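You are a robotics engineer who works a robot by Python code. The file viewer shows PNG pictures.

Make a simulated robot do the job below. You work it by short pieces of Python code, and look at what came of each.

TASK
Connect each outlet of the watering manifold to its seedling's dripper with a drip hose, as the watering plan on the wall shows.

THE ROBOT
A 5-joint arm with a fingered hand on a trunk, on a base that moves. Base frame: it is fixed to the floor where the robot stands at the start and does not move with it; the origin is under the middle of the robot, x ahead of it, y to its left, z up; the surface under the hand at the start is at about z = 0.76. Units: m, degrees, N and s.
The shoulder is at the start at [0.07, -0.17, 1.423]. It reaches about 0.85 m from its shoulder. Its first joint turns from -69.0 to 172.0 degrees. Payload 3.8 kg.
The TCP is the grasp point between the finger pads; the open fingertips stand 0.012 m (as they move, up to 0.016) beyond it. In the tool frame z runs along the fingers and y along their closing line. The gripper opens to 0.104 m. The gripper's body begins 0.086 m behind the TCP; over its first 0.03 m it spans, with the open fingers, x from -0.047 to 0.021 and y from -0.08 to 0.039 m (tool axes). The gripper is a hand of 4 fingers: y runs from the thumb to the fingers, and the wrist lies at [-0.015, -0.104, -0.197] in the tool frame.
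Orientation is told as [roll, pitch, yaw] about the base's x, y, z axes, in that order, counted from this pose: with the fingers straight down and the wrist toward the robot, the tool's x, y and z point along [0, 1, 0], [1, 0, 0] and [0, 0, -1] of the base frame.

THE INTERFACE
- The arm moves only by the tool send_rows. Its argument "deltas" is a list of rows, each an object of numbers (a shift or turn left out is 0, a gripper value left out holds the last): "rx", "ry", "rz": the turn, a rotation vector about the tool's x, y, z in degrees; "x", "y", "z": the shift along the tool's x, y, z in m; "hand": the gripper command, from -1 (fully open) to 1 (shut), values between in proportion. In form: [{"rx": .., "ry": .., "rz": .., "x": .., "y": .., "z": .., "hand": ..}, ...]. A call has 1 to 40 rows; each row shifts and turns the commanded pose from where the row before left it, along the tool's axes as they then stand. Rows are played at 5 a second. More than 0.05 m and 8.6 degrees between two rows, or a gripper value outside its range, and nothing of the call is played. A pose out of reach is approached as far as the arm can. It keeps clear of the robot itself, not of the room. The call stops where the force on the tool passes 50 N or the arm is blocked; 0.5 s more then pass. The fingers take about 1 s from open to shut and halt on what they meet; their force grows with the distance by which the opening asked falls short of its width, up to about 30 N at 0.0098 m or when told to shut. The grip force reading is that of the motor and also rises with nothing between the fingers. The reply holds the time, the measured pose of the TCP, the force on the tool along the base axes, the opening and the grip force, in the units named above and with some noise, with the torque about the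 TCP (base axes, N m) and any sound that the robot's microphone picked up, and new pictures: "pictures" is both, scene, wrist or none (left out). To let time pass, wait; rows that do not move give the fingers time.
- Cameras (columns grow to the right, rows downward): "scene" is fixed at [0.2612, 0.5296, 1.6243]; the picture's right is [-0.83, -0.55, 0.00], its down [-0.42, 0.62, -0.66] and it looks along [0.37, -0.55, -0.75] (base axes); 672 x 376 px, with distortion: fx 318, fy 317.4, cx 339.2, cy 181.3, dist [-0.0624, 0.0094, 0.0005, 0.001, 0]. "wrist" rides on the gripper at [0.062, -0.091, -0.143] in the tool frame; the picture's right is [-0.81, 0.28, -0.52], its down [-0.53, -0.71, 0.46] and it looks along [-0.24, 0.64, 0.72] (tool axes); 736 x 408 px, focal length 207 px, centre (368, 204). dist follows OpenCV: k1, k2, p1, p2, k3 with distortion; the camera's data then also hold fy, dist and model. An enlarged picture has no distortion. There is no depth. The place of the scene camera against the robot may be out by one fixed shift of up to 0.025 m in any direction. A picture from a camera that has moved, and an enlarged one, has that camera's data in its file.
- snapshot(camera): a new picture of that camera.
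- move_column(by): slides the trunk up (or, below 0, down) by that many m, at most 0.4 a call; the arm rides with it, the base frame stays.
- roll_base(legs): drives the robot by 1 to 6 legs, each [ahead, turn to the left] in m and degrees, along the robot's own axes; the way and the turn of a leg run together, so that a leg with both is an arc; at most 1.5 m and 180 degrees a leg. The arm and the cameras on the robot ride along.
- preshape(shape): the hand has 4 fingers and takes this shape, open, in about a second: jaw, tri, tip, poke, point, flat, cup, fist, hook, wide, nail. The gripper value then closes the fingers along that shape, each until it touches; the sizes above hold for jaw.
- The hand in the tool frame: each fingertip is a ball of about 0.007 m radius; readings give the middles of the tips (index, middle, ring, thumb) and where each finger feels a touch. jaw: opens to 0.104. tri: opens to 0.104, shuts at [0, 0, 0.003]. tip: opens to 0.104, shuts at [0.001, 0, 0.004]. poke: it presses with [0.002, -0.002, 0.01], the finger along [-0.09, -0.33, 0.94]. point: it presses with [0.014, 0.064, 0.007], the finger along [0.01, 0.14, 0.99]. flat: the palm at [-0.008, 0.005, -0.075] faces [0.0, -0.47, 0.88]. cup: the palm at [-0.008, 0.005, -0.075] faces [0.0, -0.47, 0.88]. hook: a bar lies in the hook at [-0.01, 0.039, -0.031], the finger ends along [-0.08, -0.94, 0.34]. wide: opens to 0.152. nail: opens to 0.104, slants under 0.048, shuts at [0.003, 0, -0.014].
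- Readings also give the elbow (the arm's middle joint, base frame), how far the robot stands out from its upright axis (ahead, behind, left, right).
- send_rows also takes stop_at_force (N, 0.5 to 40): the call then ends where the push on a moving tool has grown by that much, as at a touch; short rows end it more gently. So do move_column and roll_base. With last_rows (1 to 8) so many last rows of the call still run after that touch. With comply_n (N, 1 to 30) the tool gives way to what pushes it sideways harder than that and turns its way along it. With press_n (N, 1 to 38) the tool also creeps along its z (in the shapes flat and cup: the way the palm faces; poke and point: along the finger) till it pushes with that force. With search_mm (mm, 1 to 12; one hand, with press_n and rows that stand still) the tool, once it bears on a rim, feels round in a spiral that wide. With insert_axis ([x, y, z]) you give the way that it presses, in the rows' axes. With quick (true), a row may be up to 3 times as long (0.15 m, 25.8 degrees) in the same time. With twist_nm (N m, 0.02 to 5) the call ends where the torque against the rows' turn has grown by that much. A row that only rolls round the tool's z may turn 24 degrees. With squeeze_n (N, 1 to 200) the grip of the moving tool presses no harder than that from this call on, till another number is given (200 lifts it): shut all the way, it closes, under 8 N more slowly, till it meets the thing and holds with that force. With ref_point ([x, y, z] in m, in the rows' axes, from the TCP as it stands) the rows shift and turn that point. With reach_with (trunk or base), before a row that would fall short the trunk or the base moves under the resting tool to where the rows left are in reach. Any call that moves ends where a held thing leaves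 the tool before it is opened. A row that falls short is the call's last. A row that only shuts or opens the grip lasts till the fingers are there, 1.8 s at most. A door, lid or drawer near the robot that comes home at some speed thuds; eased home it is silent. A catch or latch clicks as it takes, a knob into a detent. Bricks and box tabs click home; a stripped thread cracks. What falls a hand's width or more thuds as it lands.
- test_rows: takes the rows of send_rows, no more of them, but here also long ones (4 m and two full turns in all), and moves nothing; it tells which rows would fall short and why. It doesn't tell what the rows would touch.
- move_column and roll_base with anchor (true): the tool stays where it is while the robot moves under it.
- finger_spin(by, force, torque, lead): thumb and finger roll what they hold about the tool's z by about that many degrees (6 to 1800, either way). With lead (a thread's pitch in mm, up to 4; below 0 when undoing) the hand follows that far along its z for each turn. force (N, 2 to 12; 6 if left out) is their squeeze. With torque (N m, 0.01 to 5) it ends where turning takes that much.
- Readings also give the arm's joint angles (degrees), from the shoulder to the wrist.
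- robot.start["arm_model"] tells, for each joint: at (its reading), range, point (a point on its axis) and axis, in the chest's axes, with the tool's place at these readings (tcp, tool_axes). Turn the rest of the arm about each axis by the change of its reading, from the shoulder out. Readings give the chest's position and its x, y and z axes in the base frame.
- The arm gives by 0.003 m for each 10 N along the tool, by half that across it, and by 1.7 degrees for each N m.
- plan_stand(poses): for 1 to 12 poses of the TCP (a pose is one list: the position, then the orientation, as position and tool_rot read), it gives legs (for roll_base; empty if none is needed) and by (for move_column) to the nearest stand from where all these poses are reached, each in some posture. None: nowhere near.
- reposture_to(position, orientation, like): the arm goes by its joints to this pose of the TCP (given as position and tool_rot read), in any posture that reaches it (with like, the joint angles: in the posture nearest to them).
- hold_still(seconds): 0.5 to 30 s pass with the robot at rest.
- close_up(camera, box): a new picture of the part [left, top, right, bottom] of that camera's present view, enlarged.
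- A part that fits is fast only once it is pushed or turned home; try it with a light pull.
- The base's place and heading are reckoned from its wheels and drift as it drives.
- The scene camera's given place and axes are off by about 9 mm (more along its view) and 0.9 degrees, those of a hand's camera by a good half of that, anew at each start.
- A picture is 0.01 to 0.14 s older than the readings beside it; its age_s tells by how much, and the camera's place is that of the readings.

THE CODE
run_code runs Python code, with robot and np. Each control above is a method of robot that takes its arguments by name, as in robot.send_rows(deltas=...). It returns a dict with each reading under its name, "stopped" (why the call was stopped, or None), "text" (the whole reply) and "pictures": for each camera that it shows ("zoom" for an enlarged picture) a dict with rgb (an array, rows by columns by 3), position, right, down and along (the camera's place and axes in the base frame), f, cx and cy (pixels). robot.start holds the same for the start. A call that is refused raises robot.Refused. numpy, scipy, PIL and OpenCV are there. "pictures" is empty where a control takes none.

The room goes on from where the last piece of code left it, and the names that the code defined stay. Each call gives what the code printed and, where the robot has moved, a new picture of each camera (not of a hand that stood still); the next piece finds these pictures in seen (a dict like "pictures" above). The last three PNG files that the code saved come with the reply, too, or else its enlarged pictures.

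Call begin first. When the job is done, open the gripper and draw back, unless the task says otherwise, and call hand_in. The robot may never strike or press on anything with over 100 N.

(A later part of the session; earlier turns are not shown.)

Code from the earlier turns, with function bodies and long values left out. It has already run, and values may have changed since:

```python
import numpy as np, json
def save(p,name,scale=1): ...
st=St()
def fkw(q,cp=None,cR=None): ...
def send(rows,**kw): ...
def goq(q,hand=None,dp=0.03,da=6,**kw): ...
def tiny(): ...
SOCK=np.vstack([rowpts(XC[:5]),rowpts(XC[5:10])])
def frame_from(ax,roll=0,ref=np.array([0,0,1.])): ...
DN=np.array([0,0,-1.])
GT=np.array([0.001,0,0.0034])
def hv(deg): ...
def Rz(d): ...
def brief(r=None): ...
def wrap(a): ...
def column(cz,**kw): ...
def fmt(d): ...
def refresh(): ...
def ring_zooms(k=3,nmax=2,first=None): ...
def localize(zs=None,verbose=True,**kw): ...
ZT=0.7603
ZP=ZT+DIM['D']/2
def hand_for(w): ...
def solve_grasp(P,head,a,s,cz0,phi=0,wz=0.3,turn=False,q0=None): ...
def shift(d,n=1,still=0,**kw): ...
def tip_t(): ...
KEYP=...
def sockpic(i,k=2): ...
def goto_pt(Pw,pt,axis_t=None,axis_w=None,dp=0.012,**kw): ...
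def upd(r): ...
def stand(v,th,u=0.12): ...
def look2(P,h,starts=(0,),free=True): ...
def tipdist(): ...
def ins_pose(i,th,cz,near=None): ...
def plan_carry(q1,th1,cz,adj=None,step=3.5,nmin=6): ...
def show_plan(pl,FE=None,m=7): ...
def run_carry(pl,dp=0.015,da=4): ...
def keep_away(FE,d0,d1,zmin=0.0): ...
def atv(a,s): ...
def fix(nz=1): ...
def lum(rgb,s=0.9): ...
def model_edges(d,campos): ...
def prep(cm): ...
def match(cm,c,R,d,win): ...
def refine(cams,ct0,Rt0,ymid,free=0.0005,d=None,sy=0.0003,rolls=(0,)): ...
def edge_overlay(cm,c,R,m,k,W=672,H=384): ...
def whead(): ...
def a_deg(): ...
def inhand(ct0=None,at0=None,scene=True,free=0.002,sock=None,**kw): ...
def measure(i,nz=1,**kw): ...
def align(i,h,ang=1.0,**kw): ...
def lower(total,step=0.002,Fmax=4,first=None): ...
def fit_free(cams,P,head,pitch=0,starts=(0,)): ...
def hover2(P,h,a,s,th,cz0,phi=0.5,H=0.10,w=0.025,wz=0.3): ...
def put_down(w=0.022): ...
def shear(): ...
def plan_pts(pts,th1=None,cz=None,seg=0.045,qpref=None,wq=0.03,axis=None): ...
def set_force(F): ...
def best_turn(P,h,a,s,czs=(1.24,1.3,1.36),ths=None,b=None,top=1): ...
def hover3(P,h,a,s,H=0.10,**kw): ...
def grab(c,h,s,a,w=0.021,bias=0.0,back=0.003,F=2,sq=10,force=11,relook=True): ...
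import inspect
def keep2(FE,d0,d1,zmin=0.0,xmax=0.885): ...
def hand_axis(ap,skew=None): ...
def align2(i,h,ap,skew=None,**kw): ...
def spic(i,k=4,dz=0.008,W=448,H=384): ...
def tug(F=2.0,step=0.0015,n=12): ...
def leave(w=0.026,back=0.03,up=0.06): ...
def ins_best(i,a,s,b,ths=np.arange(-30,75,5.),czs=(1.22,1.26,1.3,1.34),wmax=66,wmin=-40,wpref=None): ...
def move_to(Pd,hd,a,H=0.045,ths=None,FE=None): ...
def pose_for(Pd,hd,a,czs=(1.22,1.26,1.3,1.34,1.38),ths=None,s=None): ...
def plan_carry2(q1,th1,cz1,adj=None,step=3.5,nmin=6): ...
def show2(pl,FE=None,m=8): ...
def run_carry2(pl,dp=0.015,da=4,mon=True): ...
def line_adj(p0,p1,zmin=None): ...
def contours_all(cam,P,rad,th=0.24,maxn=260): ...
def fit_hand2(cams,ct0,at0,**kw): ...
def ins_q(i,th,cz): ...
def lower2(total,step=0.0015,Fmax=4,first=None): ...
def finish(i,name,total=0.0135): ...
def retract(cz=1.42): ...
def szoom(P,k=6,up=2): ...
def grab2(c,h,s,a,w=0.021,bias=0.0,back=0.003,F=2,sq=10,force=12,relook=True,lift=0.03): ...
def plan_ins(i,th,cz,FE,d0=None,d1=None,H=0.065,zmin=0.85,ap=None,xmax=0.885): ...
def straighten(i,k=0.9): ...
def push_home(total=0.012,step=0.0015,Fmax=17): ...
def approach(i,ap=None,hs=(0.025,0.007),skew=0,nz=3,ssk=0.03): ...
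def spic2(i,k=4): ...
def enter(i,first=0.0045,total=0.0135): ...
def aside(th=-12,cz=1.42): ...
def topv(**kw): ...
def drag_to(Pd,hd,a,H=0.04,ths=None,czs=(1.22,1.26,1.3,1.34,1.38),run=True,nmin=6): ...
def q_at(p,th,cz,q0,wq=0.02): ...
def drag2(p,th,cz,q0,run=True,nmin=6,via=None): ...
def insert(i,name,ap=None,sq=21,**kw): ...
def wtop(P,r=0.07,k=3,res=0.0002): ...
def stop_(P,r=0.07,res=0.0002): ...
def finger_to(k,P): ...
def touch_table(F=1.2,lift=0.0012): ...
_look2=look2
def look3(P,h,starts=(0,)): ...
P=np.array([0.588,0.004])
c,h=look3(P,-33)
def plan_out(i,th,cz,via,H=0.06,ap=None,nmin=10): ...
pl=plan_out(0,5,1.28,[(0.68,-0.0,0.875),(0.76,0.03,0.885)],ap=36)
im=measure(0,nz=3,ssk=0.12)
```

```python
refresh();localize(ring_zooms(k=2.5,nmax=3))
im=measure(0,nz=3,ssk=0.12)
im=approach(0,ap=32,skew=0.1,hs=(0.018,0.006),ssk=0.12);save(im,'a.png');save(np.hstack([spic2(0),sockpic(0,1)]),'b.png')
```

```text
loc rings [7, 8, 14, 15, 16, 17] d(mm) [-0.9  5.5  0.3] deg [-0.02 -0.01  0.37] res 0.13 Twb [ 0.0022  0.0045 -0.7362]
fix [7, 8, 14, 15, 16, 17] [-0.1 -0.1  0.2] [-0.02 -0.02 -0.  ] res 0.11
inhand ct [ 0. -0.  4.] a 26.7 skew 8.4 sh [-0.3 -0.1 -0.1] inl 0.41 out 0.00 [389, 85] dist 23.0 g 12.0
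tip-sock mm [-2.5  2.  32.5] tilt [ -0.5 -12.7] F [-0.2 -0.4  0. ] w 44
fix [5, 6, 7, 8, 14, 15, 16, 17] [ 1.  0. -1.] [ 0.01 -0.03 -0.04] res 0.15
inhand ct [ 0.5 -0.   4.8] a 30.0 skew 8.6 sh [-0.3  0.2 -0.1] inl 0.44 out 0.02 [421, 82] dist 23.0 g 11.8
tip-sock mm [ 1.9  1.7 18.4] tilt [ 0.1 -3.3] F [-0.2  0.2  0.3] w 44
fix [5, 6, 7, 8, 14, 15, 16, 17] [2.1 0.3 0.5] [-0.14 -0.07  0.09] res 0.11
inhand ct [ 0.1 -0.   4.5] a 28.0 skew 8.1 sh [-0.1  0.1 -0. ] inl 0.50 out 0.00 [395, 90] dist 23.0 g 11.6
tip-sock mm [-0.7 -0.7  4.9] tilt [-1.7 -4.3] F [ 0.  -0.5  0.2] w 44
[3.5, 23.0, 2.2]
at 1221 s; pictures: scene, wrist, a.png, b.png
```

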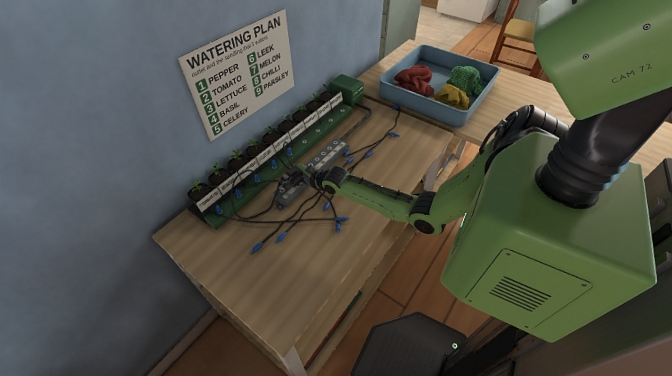

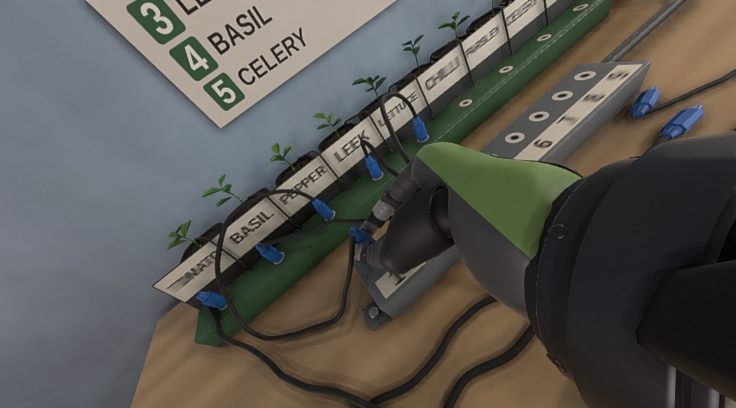

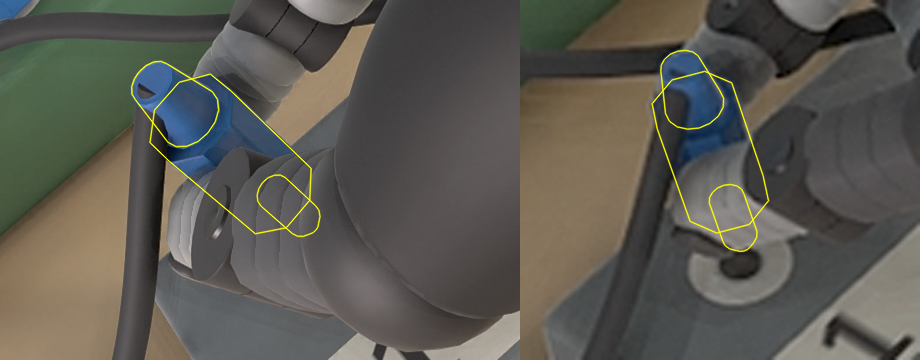

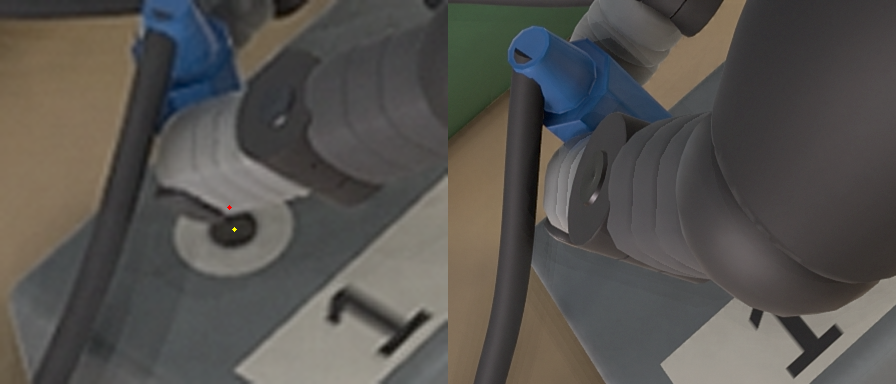

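```python
send([{'hand':1.0}],squeeze_n=21)
lower2(0.0105,0.0015,3,first=0.003)
im=measure(0,nz=3,ssk=0.1);print(shear(),st.r['touch']);save(im,'a.png')
```

```text
3.0:[-0.2, -0.2, -0.2]/23.1 4.5:[0.3, -0.3, -0.3]/23.1 6.0:[0.0, 0.0, 1.5]/22.7 7.5:[-0.3, 0.4, 3.0]/21.5 g 20.2
fix [5, 6, 7, 8, 14, 15, 16, 17] [ 0.8  0.7 -0.1] [-0.07  0.02  0.04] res 0.21
inhand ct [ 0.1 -0.8  3.9] a 26.1 skew 4.9 sh [ 0.   0.4 -0.1] inl 0.52 out 0.01 [388, 116] dist 21.5 g 20.9
tip-sock mm [-2.8  0.4  0.2] tilt [-4.9 -3.1] F [-0.2  0.7  3.4] w 44
[1.6, 21.5, 0.3] [[0.0004, 0.006, 0.0037], None, None, [-0.0003, -0.0063, 0.0033]]
at 1227 s; pictures: scene, wrist, a.png
```

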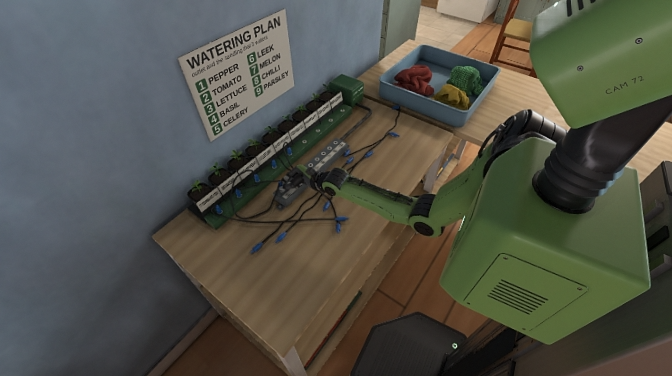

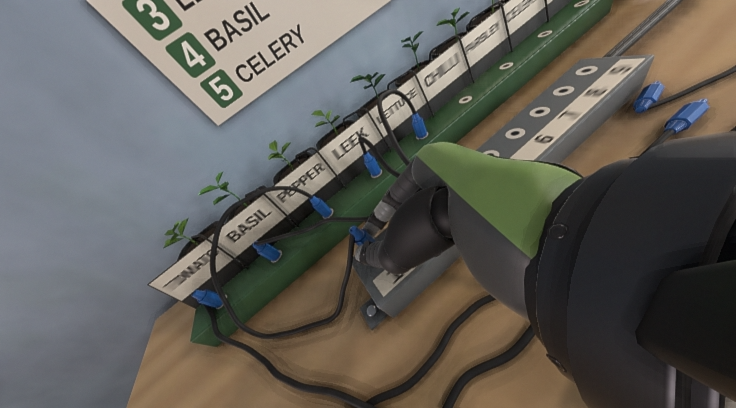

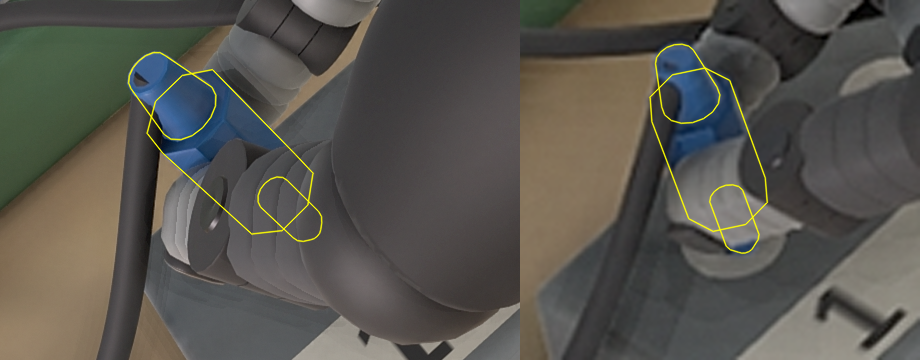

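```python
column(st.cp[2]+0.005);im=measure(0,nz=3,ssk=0.1)
im=approach(0,ap=32,skew=0.05,hs=(0.003,),ssk=0.1);save(np.hstack([spic2(0),sockpic(0,1)]),'b.png')
lower2(0.009,0.0015,3)
im=measure(0,nz=3,ssk=0.1);print(shear());save(im,'a.png')
```

```text
fix [5, 6, 7, 8, 14, 15, 16, 17] [ 0.5 -0.7 -0.7] [-0.03 -0.04  0.01] res 0.14
inhand ct [-0.9 -0.4  4.9] a 26.3 skew 4.8 sh [-0.  -0.1 -0. ] inl 0.52 out 0.01 [389, 108] dist 22.3 g 9.3
tip-sock mm [-2.7  0.   2.1] tilt [-5.  -2.9] F [ 0.4  0.  -0.4] w 44
fix [5, 6, 7, 8, 14, 15, 16, 17] [-0.7  0.1 -1.1] [-0.04 -0.06  0.02] res 0.15
inhand ct [-1.1 -0.4  5. ] a 25.2 skew 3.8 sh [-0.4 -0.2 -0.1] inl 0.53 out 0.01 [389, 88] dist 22.3 g 9.8
tip-sock mm [-0.6  0.5  3.1] tilt [-4.3 -5.2] F [ 0.  -0.1 -0.6] w 44
[1.1, 22.3, 1.5]
1.5:[-0.1, 0.1, 0.1]/22.3 3.0:[0.0, 0.3, 0.1]/22.3 4.5:[0.2, -0.0, 0.3]/22.3 6.0:[0.1, -0.1, 0.8]/22.3 7.5:[-0.2, 0.2, 1.6]/22.4 9.0:[-0.1, 0.4, 2.4]/21.4 g 21.2
fix [5, 6, 7, 8, 14, 15, 16, 17] [ 1.8  0.5 -0.3] [-0.04 -0.04  0.1 ] res 0.14
inhand ct [-0.2 -0.8  3.7] a 24.6 skew 3.7 sh [ 0.   0.2 -0. ] inl 0.56 out 0.01 [383, 88] dist 21.4 g 21.2
tip-sock mm [-1.4  0.  -3. ] tilt [-4.7 -5.5] F [0.5 0.2 2.6] w 44
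[1.4, 21.4, 2.3]
at 1238 s; pictures: scene, wrist, b.png, a.png
```

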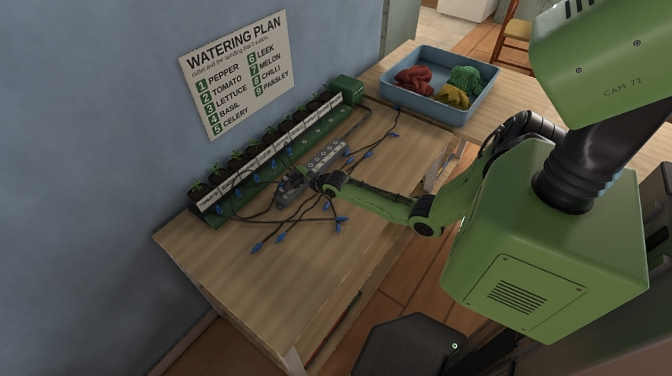

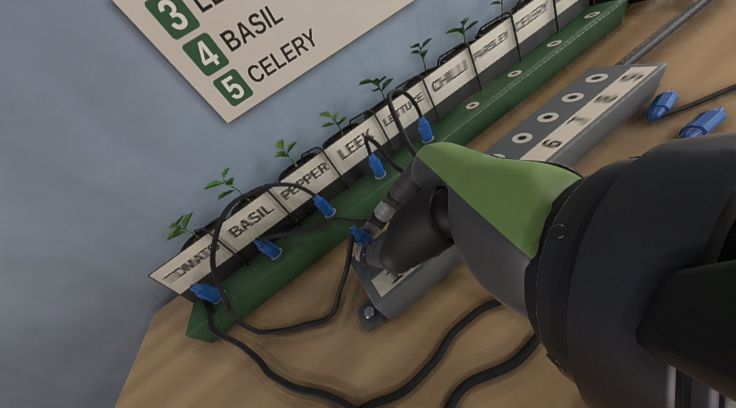

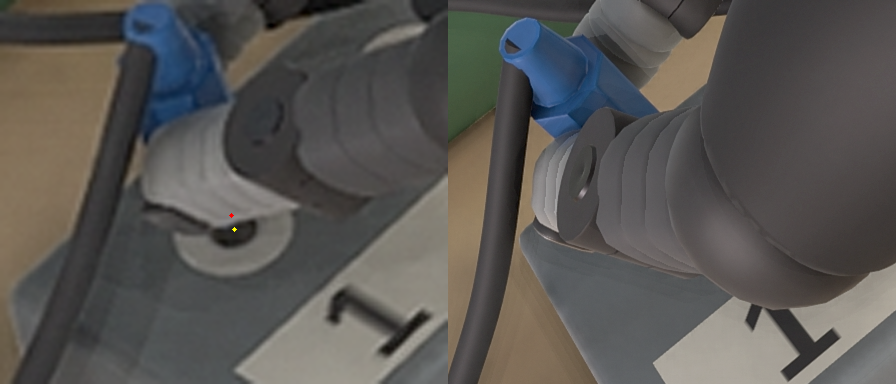

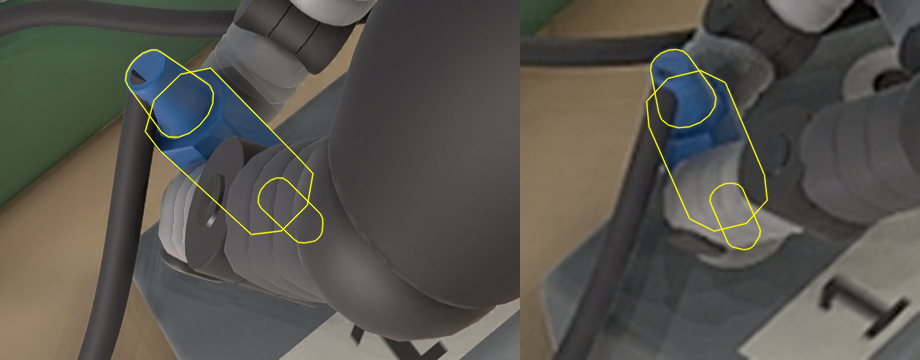

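```python
def straighten2(i,ap,k=1.0):
    c=st.p+st.R@st.ct;ax=st.R@st.at;tip=st.p+st.R@tip_t()
    # centre straight above the (measured) tip, half-way corrected to the hole
    tgt=np.r_[(tip[:2]+SOCK[i][:2])/2,c[2]];tgt=c+(tgt-c)*k;print('straighten',((tgt-c)*1e3).round(1))
    goto_pt(tgt,st.ct,hand_axis(ap,st.at[1]*0.5),DN);refresh();print(st.F.round(1),shear())
straighten2(0,34)
print(finish(0,'H',0.0165))
save(np.hstack([spic(0,3),sockpic(0,1)]),'b.png')
```

```text
straighten [-1.3 -2.3  0. ]
[0.1 1.7 2.6] [1.4, 21.4, 2.3]
   1250.6 heard: snap
1.5:[0.4, 1.1, 3.2]/21.4 3.0:[0.1, 1.0, 4.1]/21.4 4.5:[0.5, 0.9, 5.4]/21.3 6.0:[1.1, 0.8, 6.0]/21.3 7.5:[-0.5, 0.2, 6.8]/21.3 9.0:[0.4, 0.3, 8.2]/21.3 10.5:[-0.5, -0.1, 9.9]/21.3 12.0:[-0.9, -1.2, 12.0]/21.1 13.5:[0.2, -0.9, 12.2]/21.1 15.0:[-0.6, -2.2, 13.6]/21.1 16.5:[-1.4, -1.9, 15.3]/20.7 18.0:[0.5, -1.6, 12.4]/20.7 [-2.0, 20.7, 1.2] [True, False, False, True]
tug [9.9, 6.2, 2.1, 1.8, -0.9, -1.9, -4.8] 
F [-0.1 -0.1  0. ]
True
at 1263 s; pictures: scene, wrist, b.png
```

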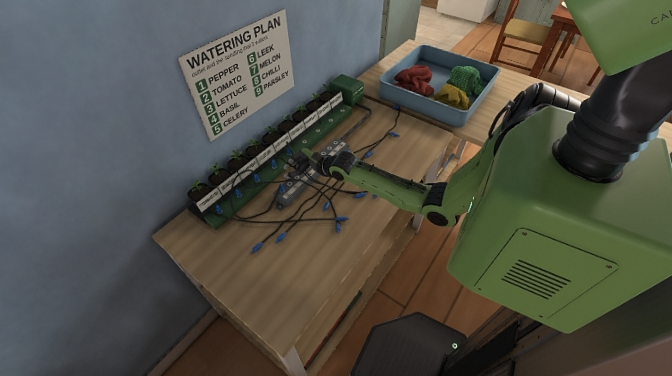

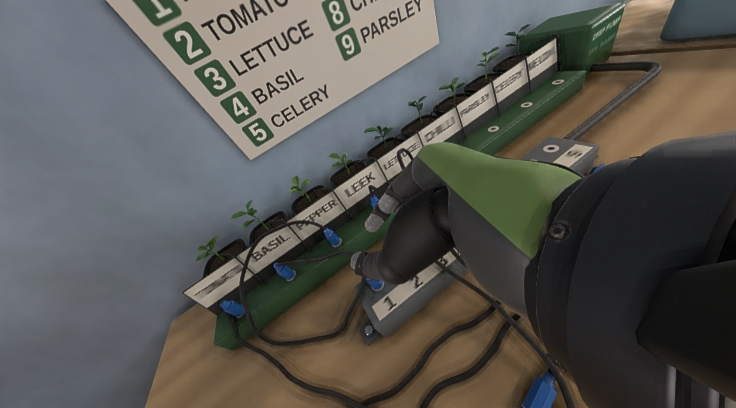

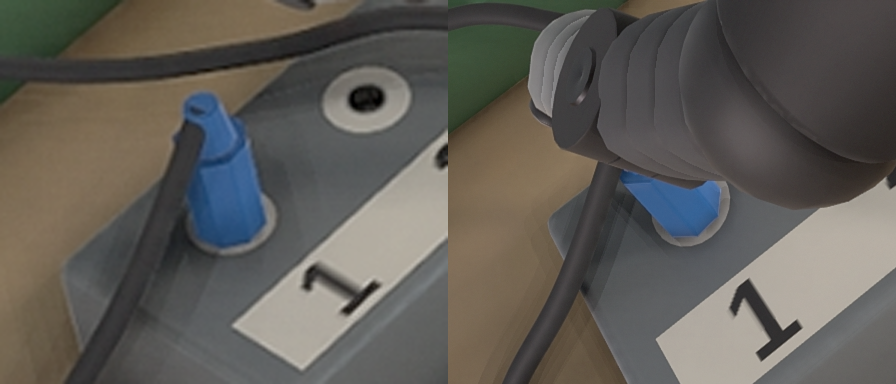

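```python
retract(1.46)
P=np.array([0.597,0.035]);hover3(P,-40,37,-1,czs=(1.34,1.38),H=0.1);brief()
Pc=np.array([0.6,0.04]);a=wtop(Pc,k=2.5);b=stop_(Pc);save(np.hstack([a[:700,:700],b[:700,:700]]),'a.png')
```

```text
(0.42, np.float64(19.0), 1.38, -40, array([-20.,  17.,  89., -20., -31.]))
hover [ 0.126  0.207 18.746] [-19.4  16.5  89.5 -21.2 -31.4] 1.38 {'pos': 0.0, 'phi': 0.5004, 'skew': 0.0326, 'a': 37.0502, 'turn': 0.0}
t 1273.5 p [0.5948 0.0348 0.8715] q [-19.5  16.5  89.2 -20.8 -31.2] F [ 0.2  0.1 -0.1] w 0.0215 g 0.1 base [ 0.127  0.206 18.715] cz 1.482 stop None
at 1274 s; pictures: scene, wrist, a.png
```

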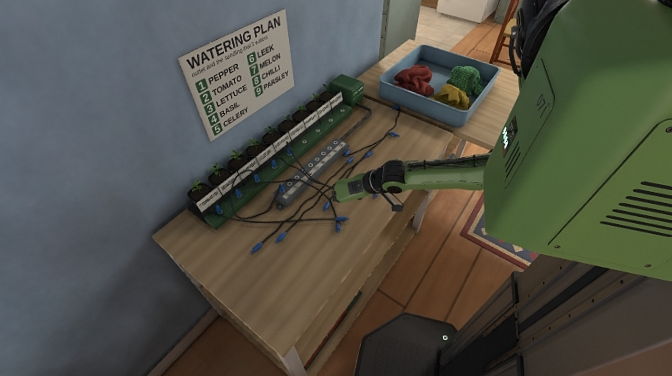

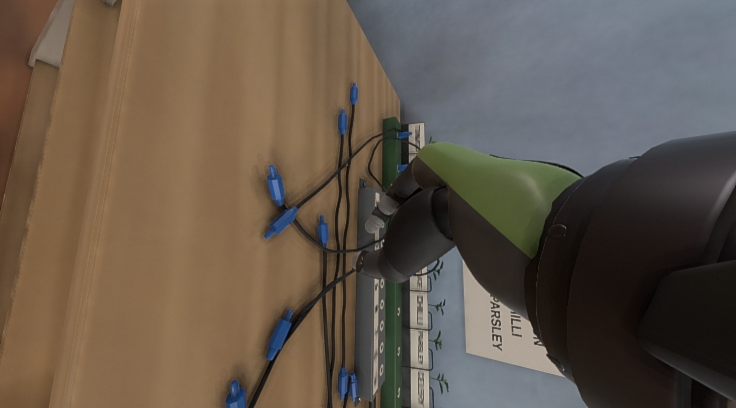

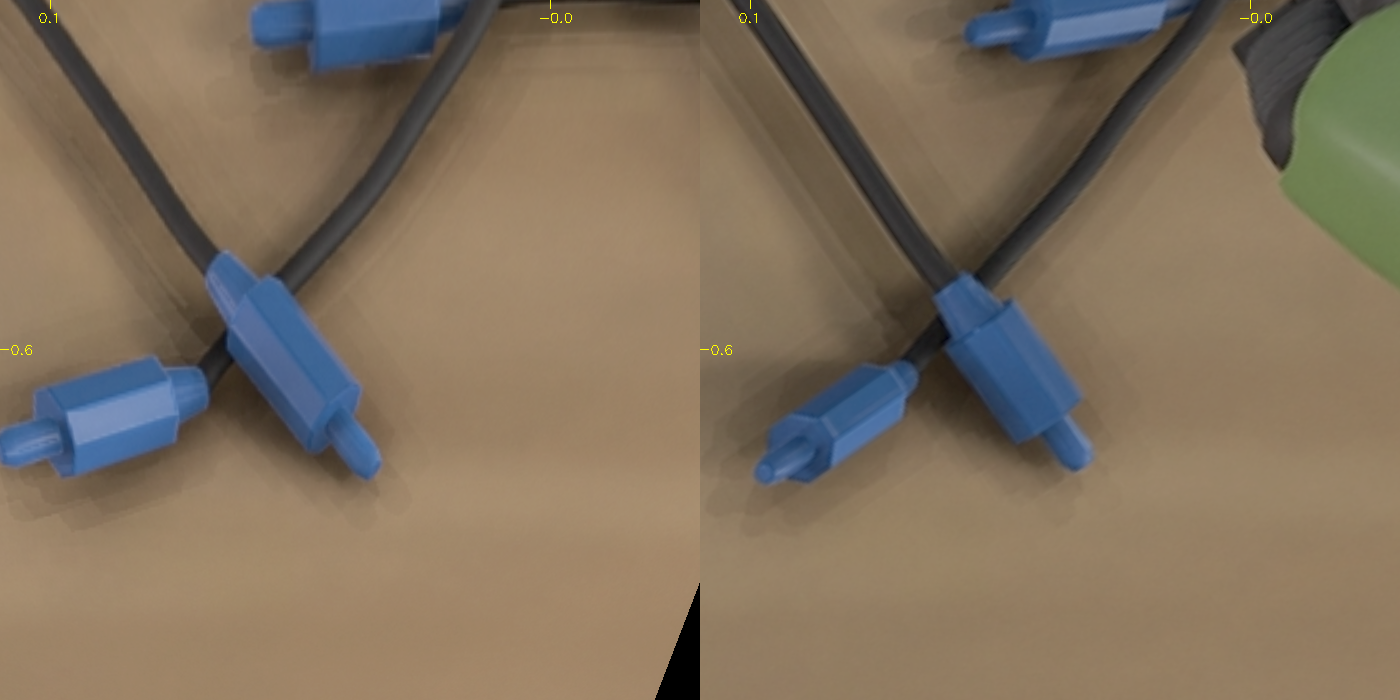

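```python
Pd=np.array([0.62,0.17])
for hd in range(-180,180,20):
    o1=best_turn(Pd,hd,8,-1,czs=(1.26,1.32,1.38,1.44),ths=np.arange(-30,112,5.))
    o2=best_turn(Pd,hd,37,-1,czs=(1.26,1.32,1.38),ths=np.arange(-30,112,5.))
    o3=best_turn(Pd,hd,35,1,czs=(1.26,1.32,1.38),ths=np.arange(-30,112,5.))
    f_=lambda o:'-' if not o else '%.1f th%d cz%.2f %s'%(o[0][0],o[0][1],o[0][2],o[0][4].astype(int).tolist())
    print(hd,'|',f_(o1),'|',f_(o2),'|',f_(o3))
for a in (-10,0,10): print(a,f_(best_turn(np.array([0.596,0.048]),-145,a,-1,czs=(1.26,1.32,1.38,1.42),ths=np.arange(-30,112,3.))))
tiny()
```

```text
-180 | - | - | -
-160 | 20.1 th65 cz1.44 [-15, 27, 71, -82, 120] | - | -
-140 | 3.6 th70 cz1.44 [-23, 30, 75, -76, 119] | - | -
-120 | 1.7 th80 cz1.44 [-36, 32, 78, -66, 122] | - | -
-100 | 4.6 th70 cz1.32 [-49, 48, 110, -75, 114] | 9.1 th90 cz1.38 [-44, 36, 87, -82, 96] | -
-80 | 7.5 th45 cz1.26 [-30, 41, 120, -67, 54] | 10.8 th95 cz1.38 [-49, 35, 87, -79, 99] | -
-60 | 0.3 th40 cz1.44 [-15, 20, 77, -28, 19] | - | -
-40 | 1.2 th60 cz1.44 [-33, 33, 75, -10, 36] | 2.8 th5 cz1.38 [-4, -12, 78, -24, -66] | -
-20 | 1.8 th65 cz1.38 [-49, 47, 85, 0, 39] | 0.7 th40 cz1.38 [-25, 22, 91, -16, -25] | -
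0 | 3.1 th85 cz1.44 [-46, 36, 49, 34, 28] | 2.9 th55 cz1.38 [-40, 37, 85, 6, -15] | 4.0 th90 cz1.38 [-44, 30, 87, -84, -159]
20 | 23.4 th95 cz1.44 [-44, 31, 29, 50, 24] | 2.7 th65 cz1.38 [-47, 42, 74, 26, -15] | 20.3 th95 cz1.38 [-49, 29, 87, -80, -156]
40 | - | 14.0 th70 cz1.38 [-50, 42, 68, 35, -17] | -
60 | - | 16.8 th95 cz1.38 [-48, 32, 26, 73, -24] | 1.3 th5 cz1.38 [-5, -5, 77, -23, 42]
80 | - | - | 1.1 th35 cz1.38 [-22, 23, 84, -15, 77]
100 | - | - | 2.9 th50 cz1.38 [-34, 36, 78, 3, 89]
120 | - | - | 2.6 th65 cz1.38 [-42, 42, 61, 30, 90]
140 | - | - | 8.4 th80 cz1.38 [-42, 39, 36, 56, 87]
160 | - | - | -
-10 6.0 th54 cz1.32 [-46, 44, 110, -81, 145]
0 1.7 th63 cz1.42 [-39, 34, 84, -68, 134]
10 2.4 th54 cz1.42 [-24, 31, 80, -80, 114]
at 1274 s; pictures: t.png
```

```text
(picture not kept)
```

```python
P=np.array([0.596,0.048]);column(1.485)
hover3(P,-145,0,-1,czs=(1.38,1.40),ths=np.arange(51,76,3.),H=0.09);brief()
c,h=look3(P,-145);save(st.pz,'a.png')
```

```text
(2.13, np.float64(60.0), 1.4, -144, array([-39.,  36.,  90., -72., 131.]))
hover [ 0.127  0.206 60.343] [-38.7  34.9  88.9 -71.  134.7] 1.405 {'pos': 0.0, 'phi': 0.2975, 'skew': -0.6769, 'a': -1.7741, 'turn': -0.0}
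Traceback (most recent call last):
  File "code151", line 2, in <module>
    hover3(P,-145,0,-1,czs=(1.38,1.40),ths=np.arange(51,76,3.),H=0.09);brief()
    ~~~~~~^^^^^^^^^^^^^^^^^^^^^^^^^^^^^^^^^^^^^^^^^^^^^^^^^^^^^^^^^^^^
  File "code83", line 13, in hover3
    print(o[0]);st.s=s;return hover2(P,h,a,s,o[0][1],o[0][2],H=H)
                              ~~~~~~^^^^^^^^^^^^^^^^^^^^^^^^^^^^^
  File "code74", line 7, in hover2
    safe_goq(q,min(1.485,cz+H),hand=hand_for(w));refresh();return q,cz
    ~~~~~~~~^^^^^^^^^^^^^^^^^^^^^^^^^^^^^^^^^^^^
  File "code38", line 16, in safe_goq
    if need>1.487: raise RuntimeError('path too low %.3f'%low)
                   ^^^^^^^^^^^^^^^^^^^^^^^^^^^^^^^^^^^^^^^^^^^
RuntimeError: path too low 0.809
at 1277 s; pictures: scene, wrist
```

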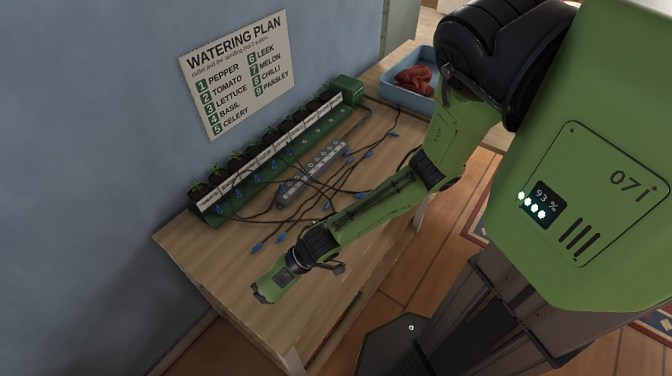

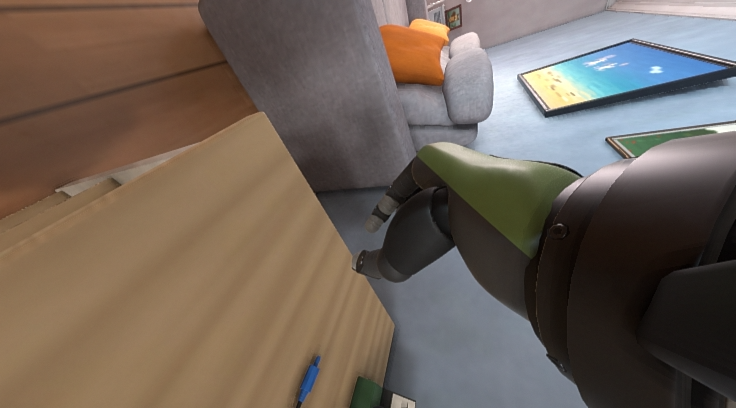

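```python
def line_goq(q,cz=None,nmin=8):
    cz=st.cp[2] if cz is None else cz
    p1=fkw(q,np.r_[st.cp[:2],cz])[0]
    pl=plan_carry2(np.array(q,float),st.base[2],cz,adj=line_adj(st.p.copy(),p1),nmin=nmin);show2(pl,m=5)
    K=np.array([x[2]+KEYP@x[3].T for x in pl])
    if K[...,2].min()<0.815: raise RuntimeError('low')
    run_carry2(pl,dp=0.03,da=6,mon=False)
q,cz,e=solve_grasp(np.r_[P,ZT+0.009],-145,0,-1,1.40,phi=0.5,q0=np.array([-39,36,90,-72,131.]));print(q,cz)
line_goq(q);refresh();brief()
c,h=look3(P,-145);save(st.pz,'a.png')
```

```text
[-38.7014  34.8891  88.8782 -70.988  134.6833] 1.4050975559952568
path [[0.59, 0.39, 0.88], [0.59, 0.3, 0.87], [0.59, 0.22, 0.86], [0.59, 0.13, 0.86], [0.6, 0.05, 0.85]] low 0.837 maxx 0.648 
t 1288.4 p [0.5955 0.0479 0.8482] q [-38.6  34.9  88.8 -71.1 134.9] F [ 0.  -0.2  0.1] w 0.0215 g 0.0 base [ 0.126  0.206 60.289] cz 1.482 stop None
plug [0.5949 0.0542 0.767 ] head -137.1 pitch -9.6 inl 0.77
at 1288 s; pictures: scene, wrist, a.png
```

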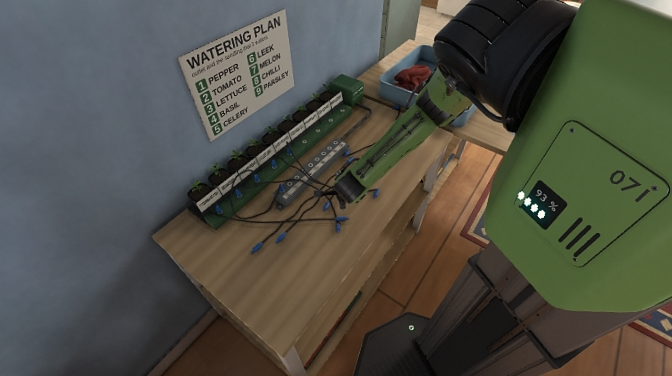

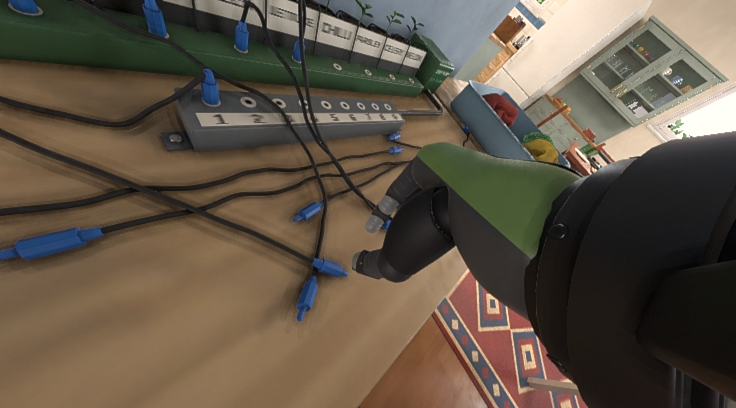

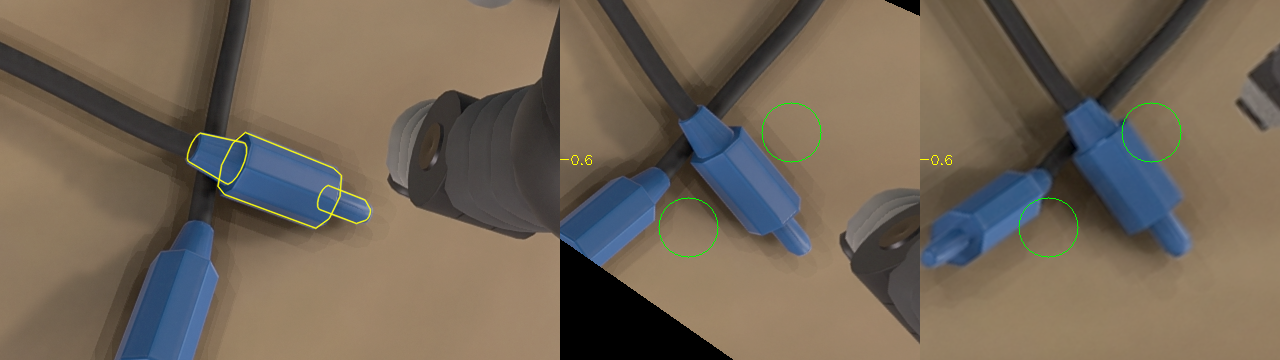

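```python
im=grab2(c,h,-1,0,back=-0.002,lift=0.02,force=13);save(im,'a.png');brief()
pl=drag_to([0.63,0.135],-35,8,H=0.035,ths=np.arange(52,68,2.),czs=(1.36,1.40,1.44),run=False,nmin=8)
print([(x[3]@st.at).round(2).tolist() for x in pl])
```

```text
relook [ 0.6 -0.7 -0.3] -3.7 inl 0.59
down [0.7 0.  8.9] [0.3 0.1 4.1] [True, False, False, False]
closed 9.8 [0.9, 22.5, 0.9] [ 0.9 -1.   4.9]
force 13.4 shear [-0.6, 22.5, 0.9]
inhand ct [ 3.8 -0.2  3. ] a 4.3 skew 5.4 sh [0. 0. 0.] inl 0.45 out 0.01 [281] dist 22.5 g 13.4
t 1299.9 p [0.5947 0.0498 0.8051] q [-38.5  34.7  89.4 -71.7 134.8] F [ 0.3  0.2 -0.3] w 0.0087 g 13.4 base [ 0.127  0.207 60.292] cz 1.436 stop None
[(0.77, np.float64(64.0), 1.44, -34, array([-39.,  37.,  68.,   3.,  38.]))]
path [[0.59, 0.05, 0.8], [0.6, 0.06, 0.81], [0.6, 0.07, 0.81], [0.61, 0.08, 0.81], [0.62, 0.1, 0.81], [0.62, 0.11, 0.81], [0.63, 0.12, 0.81], [0.63, 0.13, 0.81]] low 0.793 maxx 0.672 
[[-0.78, -0.62, -0.11], [-0.61, -0.79, -0.07], [-0.41, -0.91, -0.06], [-0.17, -0.98, -0.05], [0.08, -1.0, -0.06], [0.33, -0.94, -0.06], [0.55, -0.83, -0.04], [0.74, -0.67, -0.01], [0.87, -0.48, 0.06]]
at 1300 s; pictures: scene, wrist, a.png
```

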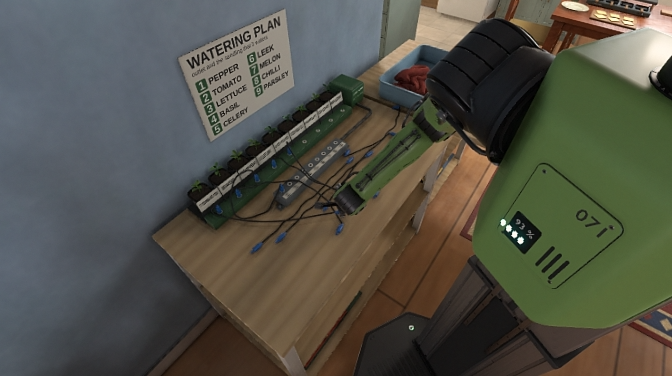

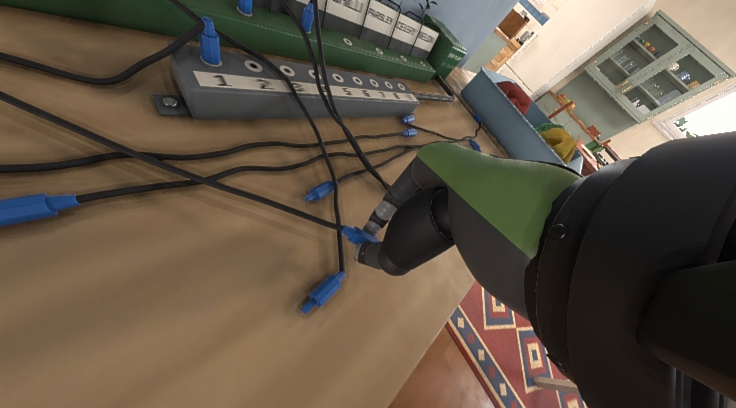

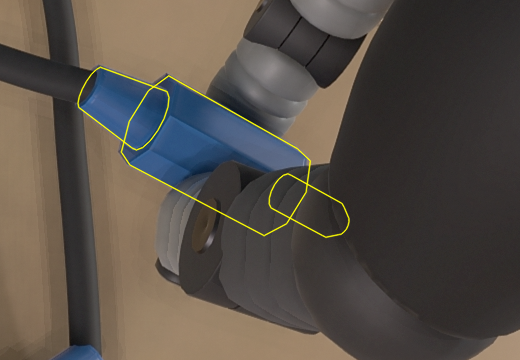

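```python
run_carry2(pl,dp=0.008);refresh();print(shear(),st.F.round(1));put_down();column(1.485);refresh()
Pc=np.array([0.62,0.12]);b=stop_(Pc,r=0.1,res=0.0003);a=wtop(Pc,r=0.1,k=2,res=0.0003);save(np.hstack([a[:660,:660],b[:660,:660]]),'a.png')
```

```text
[5.6, 21.1, 0.8] [ 0.1 -0.5 -0. ]
put h 10.3
at 1325 s; pictures: scene, wrist, a.png
```

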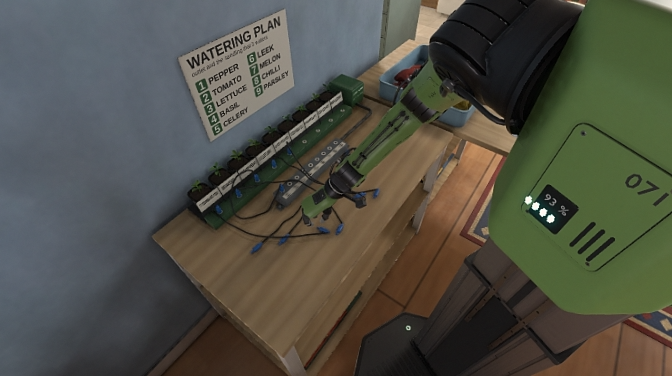

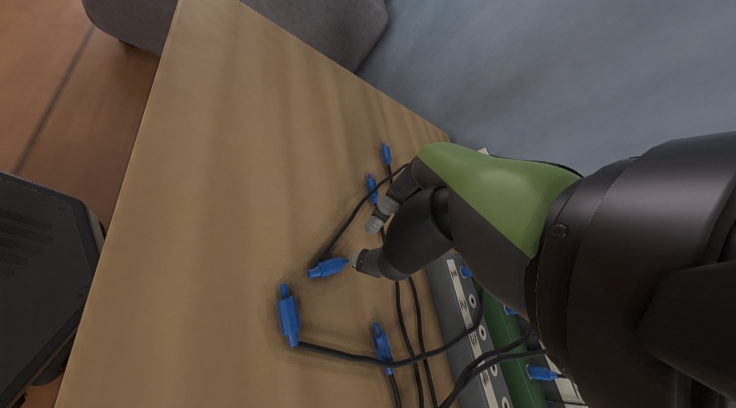

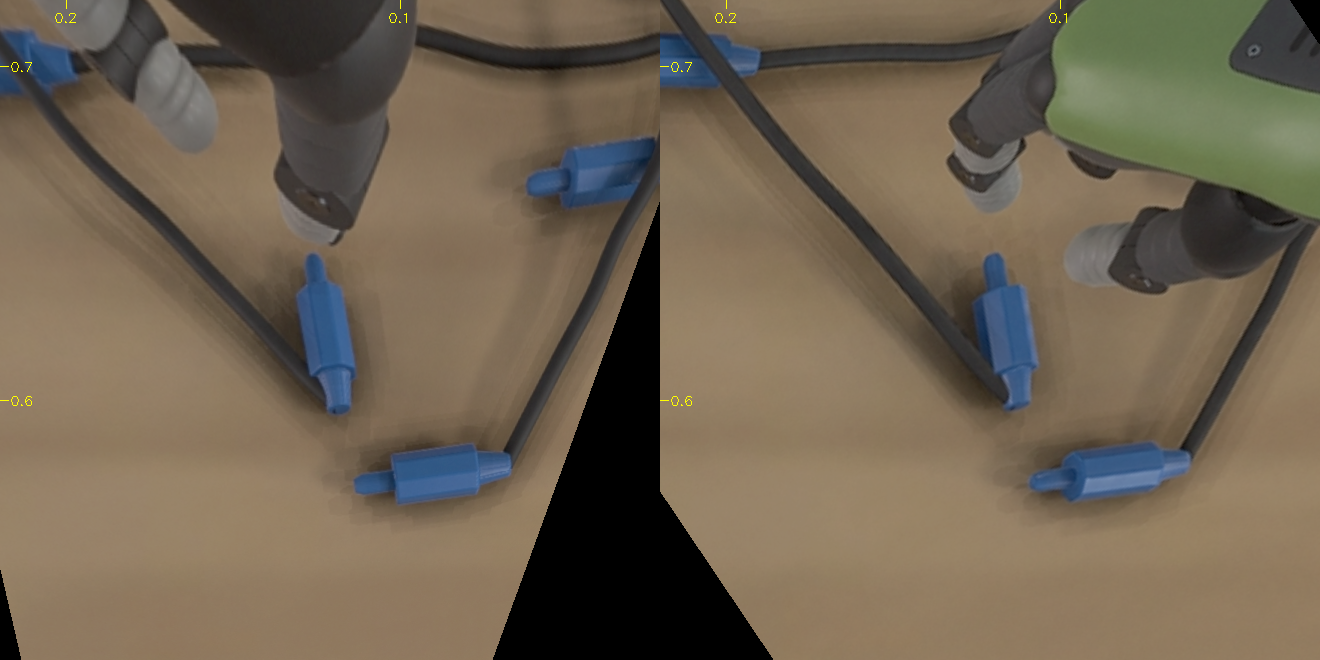

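```python
def hover4(P,h,a,s,czs=(1.26,1.3,1.34,1.38),H=0.1,ths=None,w=0.025):
    """like hover3, but the tool goes along a straight line while the base turns"""
    o=best_turn(np.array(P[:2]),h,a,s,czs=czs,ths=ths);print(o);_,th,cz0,hh,q0=o[0];st.s=s
    cz1=min(1.485,cz0+H);p1=fkw(q0,np.r_[st.cp[:2],cz1],Rz(th-st.base[2])@st.cR)[0]
    pl=plan_carry2(q0,th,cz1,adj=line_adj(st.p.copy(),p1,zmin=0.86),step=12,nmin=4);show2(pl,m=5)
    K=np.array([x[2]+KEYP@x[3].T for x in pl])
    if K[1:,:,2].min()<0.815: raise RuntimeError('low')
    run_carry2(pl,dp=0.03,da=6,mon=False)
    q,cz,e=solve_grasp(np.r_[P[:2],ZT+0.009],h,a,s,cz0,phi=0.5,q0=q0);print(q.round(),round(cz,3),fmt(e))
    goq(q,hand=hand_for(w));column(min(1.485,cz+H));refresh()
P=np.array([0.62,0.117]);hover4(P,-25,37,-1,czs=(1.34,1.38));brief()
localize(ring_zooms(k=2.5,nmax=3))
c,h=look3(P,8);save(st.pz,'a.png')
```

```text
[(0.7, np.float64(34.0), 1.38, -26, array([-24.,  22.,  90., -17., -25.]))]
path [[0.63, 0.14, 0.82], [0.63, 0.13, 0.86], [0.63, 0.13, 0.86], [0.62, 0.13, 0.86], [0.62, 0.12, 0.87]] low 0.805 maxx 0.672 
[-24.  22.  90. -17. -25.] 1.38 {'pos': 0.0, 'phi': 0.4991, 'skew': 0.1824, 'a': 37.3144, 'turn': 0.0}
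t 1338.4 p [0.6205 0.1179 0.8725] q [-24.4  22.4  90.2 -16.9 -25.2] F [0.4 0.4 0.1] w 0.0203 g 0.1 base [ 0.127  0.207 34.007] cz 1.479 stop None
loc rings [1, 2, 3, 4] d(mm) [ 1.5 -4.  -0. ] deg [ 0.    0.   -0.39] res 1.06 Twb [ 0.0029  0.0047 -1.1248]
plug [0.6195 0.118  0.7668] head 9.4 pitch -1.0 inl 0.89
at 1338 s; pictures: scene, wrist, a.png
```

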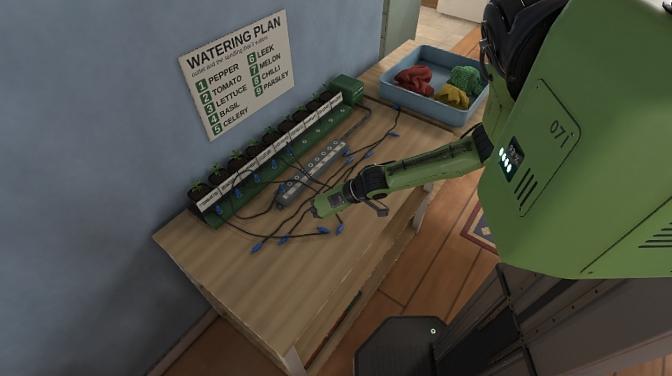

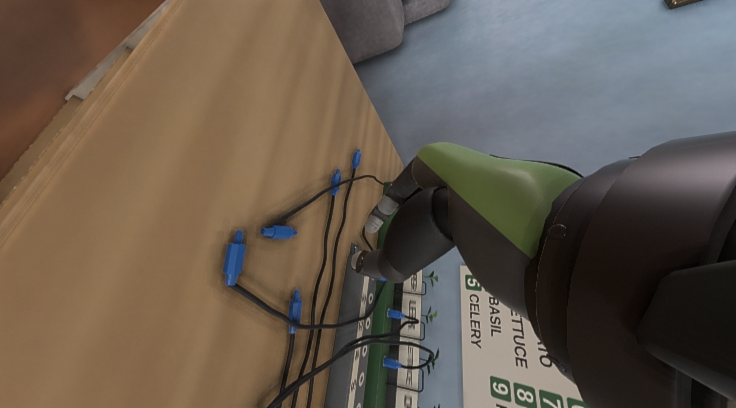

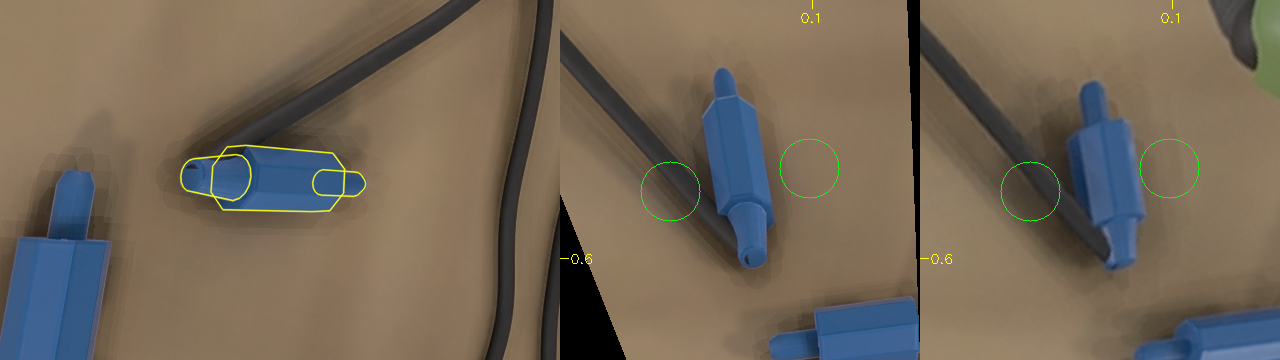

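```python
def nudge(c,h,h1,k=0,w=0.03,r0=0.043,off=17):
    J=np.r_[c[:2],0]-0.022*hv(h);sg=np.sign(wrap(h1-h));dh=wrap(h1-h)
    send([{'hand':hand_for(w)},{},{}])
    a0=h-sg*off;a1=h+dh-sg*14
    finger_to(k,J+r0*hv(a0));touch_table()
    n=max(2,int(abs(a1-a0)/15));prev=J+r0*hv(a0)
    for j in range(1,n+1):
        p=J+0.040*hv(a0+(a1-a0)*j/n);shift(p-prev,n=3);prev=p
    print(st.F.round(1));column(min(1.485,st.cp[2]+0.1));refresh()
    return J+0.022*hv(h1)
Pn=nudge(c,h,-28)
try: c,h=look3(Pn,-28,starts=(0,12,-12));save(st.pz,'a.png')
except Exception as e: print(e)
```

```text
Traceback (most recent call last):
  File "code156", line 11, in <module>
    Pn=nudge(c,h,-28)
  File "code156", line 5, in nudge
    finger_to(k,J+r0*hv(a0));touch_table()
                             ~~~~~~~~~~~^^
  File "code141", line 7, in touch_table
    print('touch h %.1f'%(((st.p+st.R@GT)[2]-ZT)*1e3),st.F.round(1),[t is not None for t in st.r['touch']])
                                                                                            ~~~~^^^^^^^^^
KeyError: 'touch'
at 1344 s; pictures: scene, wrist
```

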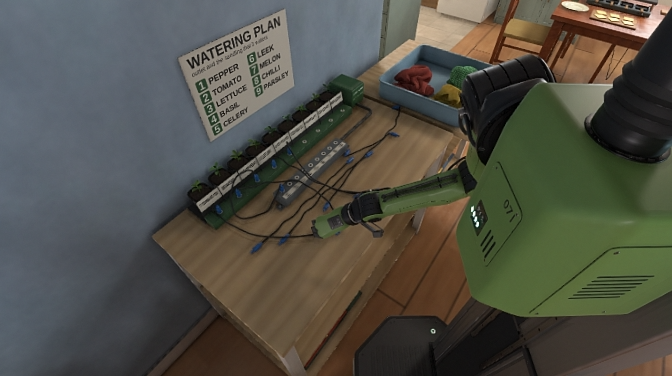

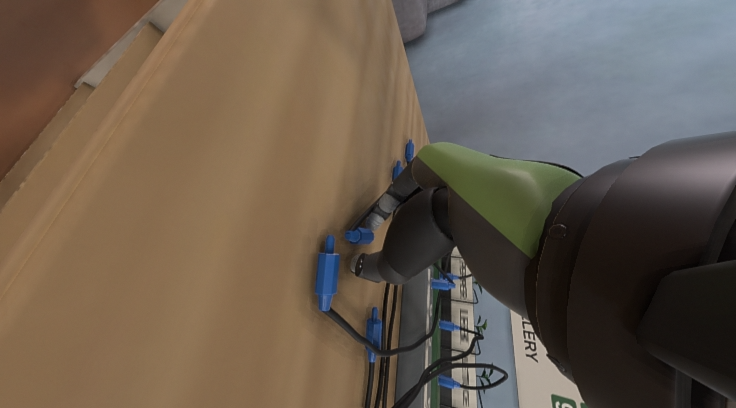

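```python
def tch(): return [t is not None for t in (st.r.get('touch') or [None]*4)]
brief();print('h',((st.p+st.R@GT)[2]-ZT)*1e3,(st.p+st.R@st.tips[0]).round(4))
src=inspect.getsource(touch_table).replace("[t is not None for t in st.r['touch']]","tch()");exec(src)
def touch_table(F=1.2,lift=0.0008):
    g=st.p+st.R@GT
    if g[2]-ZT>0.025: column(st.cp[2]-(g[2]-ZT-0.023))
    r=column(st.cp[2]-0.022,stop_at_force=F);refresh()
    print('touch h %.1f'%(((st.p+st.R@GT)[2]-ZT)*1e3),st.F.round(1),tch())
    if lift and st.F[2]>0.8: upd(robot.move_column(by=lift))
J=np.r_[c[:2],0]-0.022*hv(h);prev=J+0.043*hv(h+17)
if ((st.p+st.R@GT)[2]-ZT)<0.012:
    for aa in (10,-2,-14):
        p=J+0.040*hv(aa);shift(p-prev,n=3);prev=p
    column(st.cp[2]+0.1);refresh()
    c,h=look3(J+0.022*hv(-28),-28,starts=(0,12,-12));save(st.pz,'a.png')
```

```text
t 1344.0 p [0.6248 0.1159 0.7724] q [-23.7  22.3  90.  -17.5 -25.5] F [ 0.3 -0.   0.3] w 0.0272 g 0.1 base [ 0.129  0.205 33.619] cz 1.377 stop None
h 8.793917782855987 [0.6362 0.1336 0.7688]
plug [0.6129 0.1081 0.7671] head -30.6 pitch -1.2 inl 0.84
at 1349 s; pictures: scene, wrist, a.png
```

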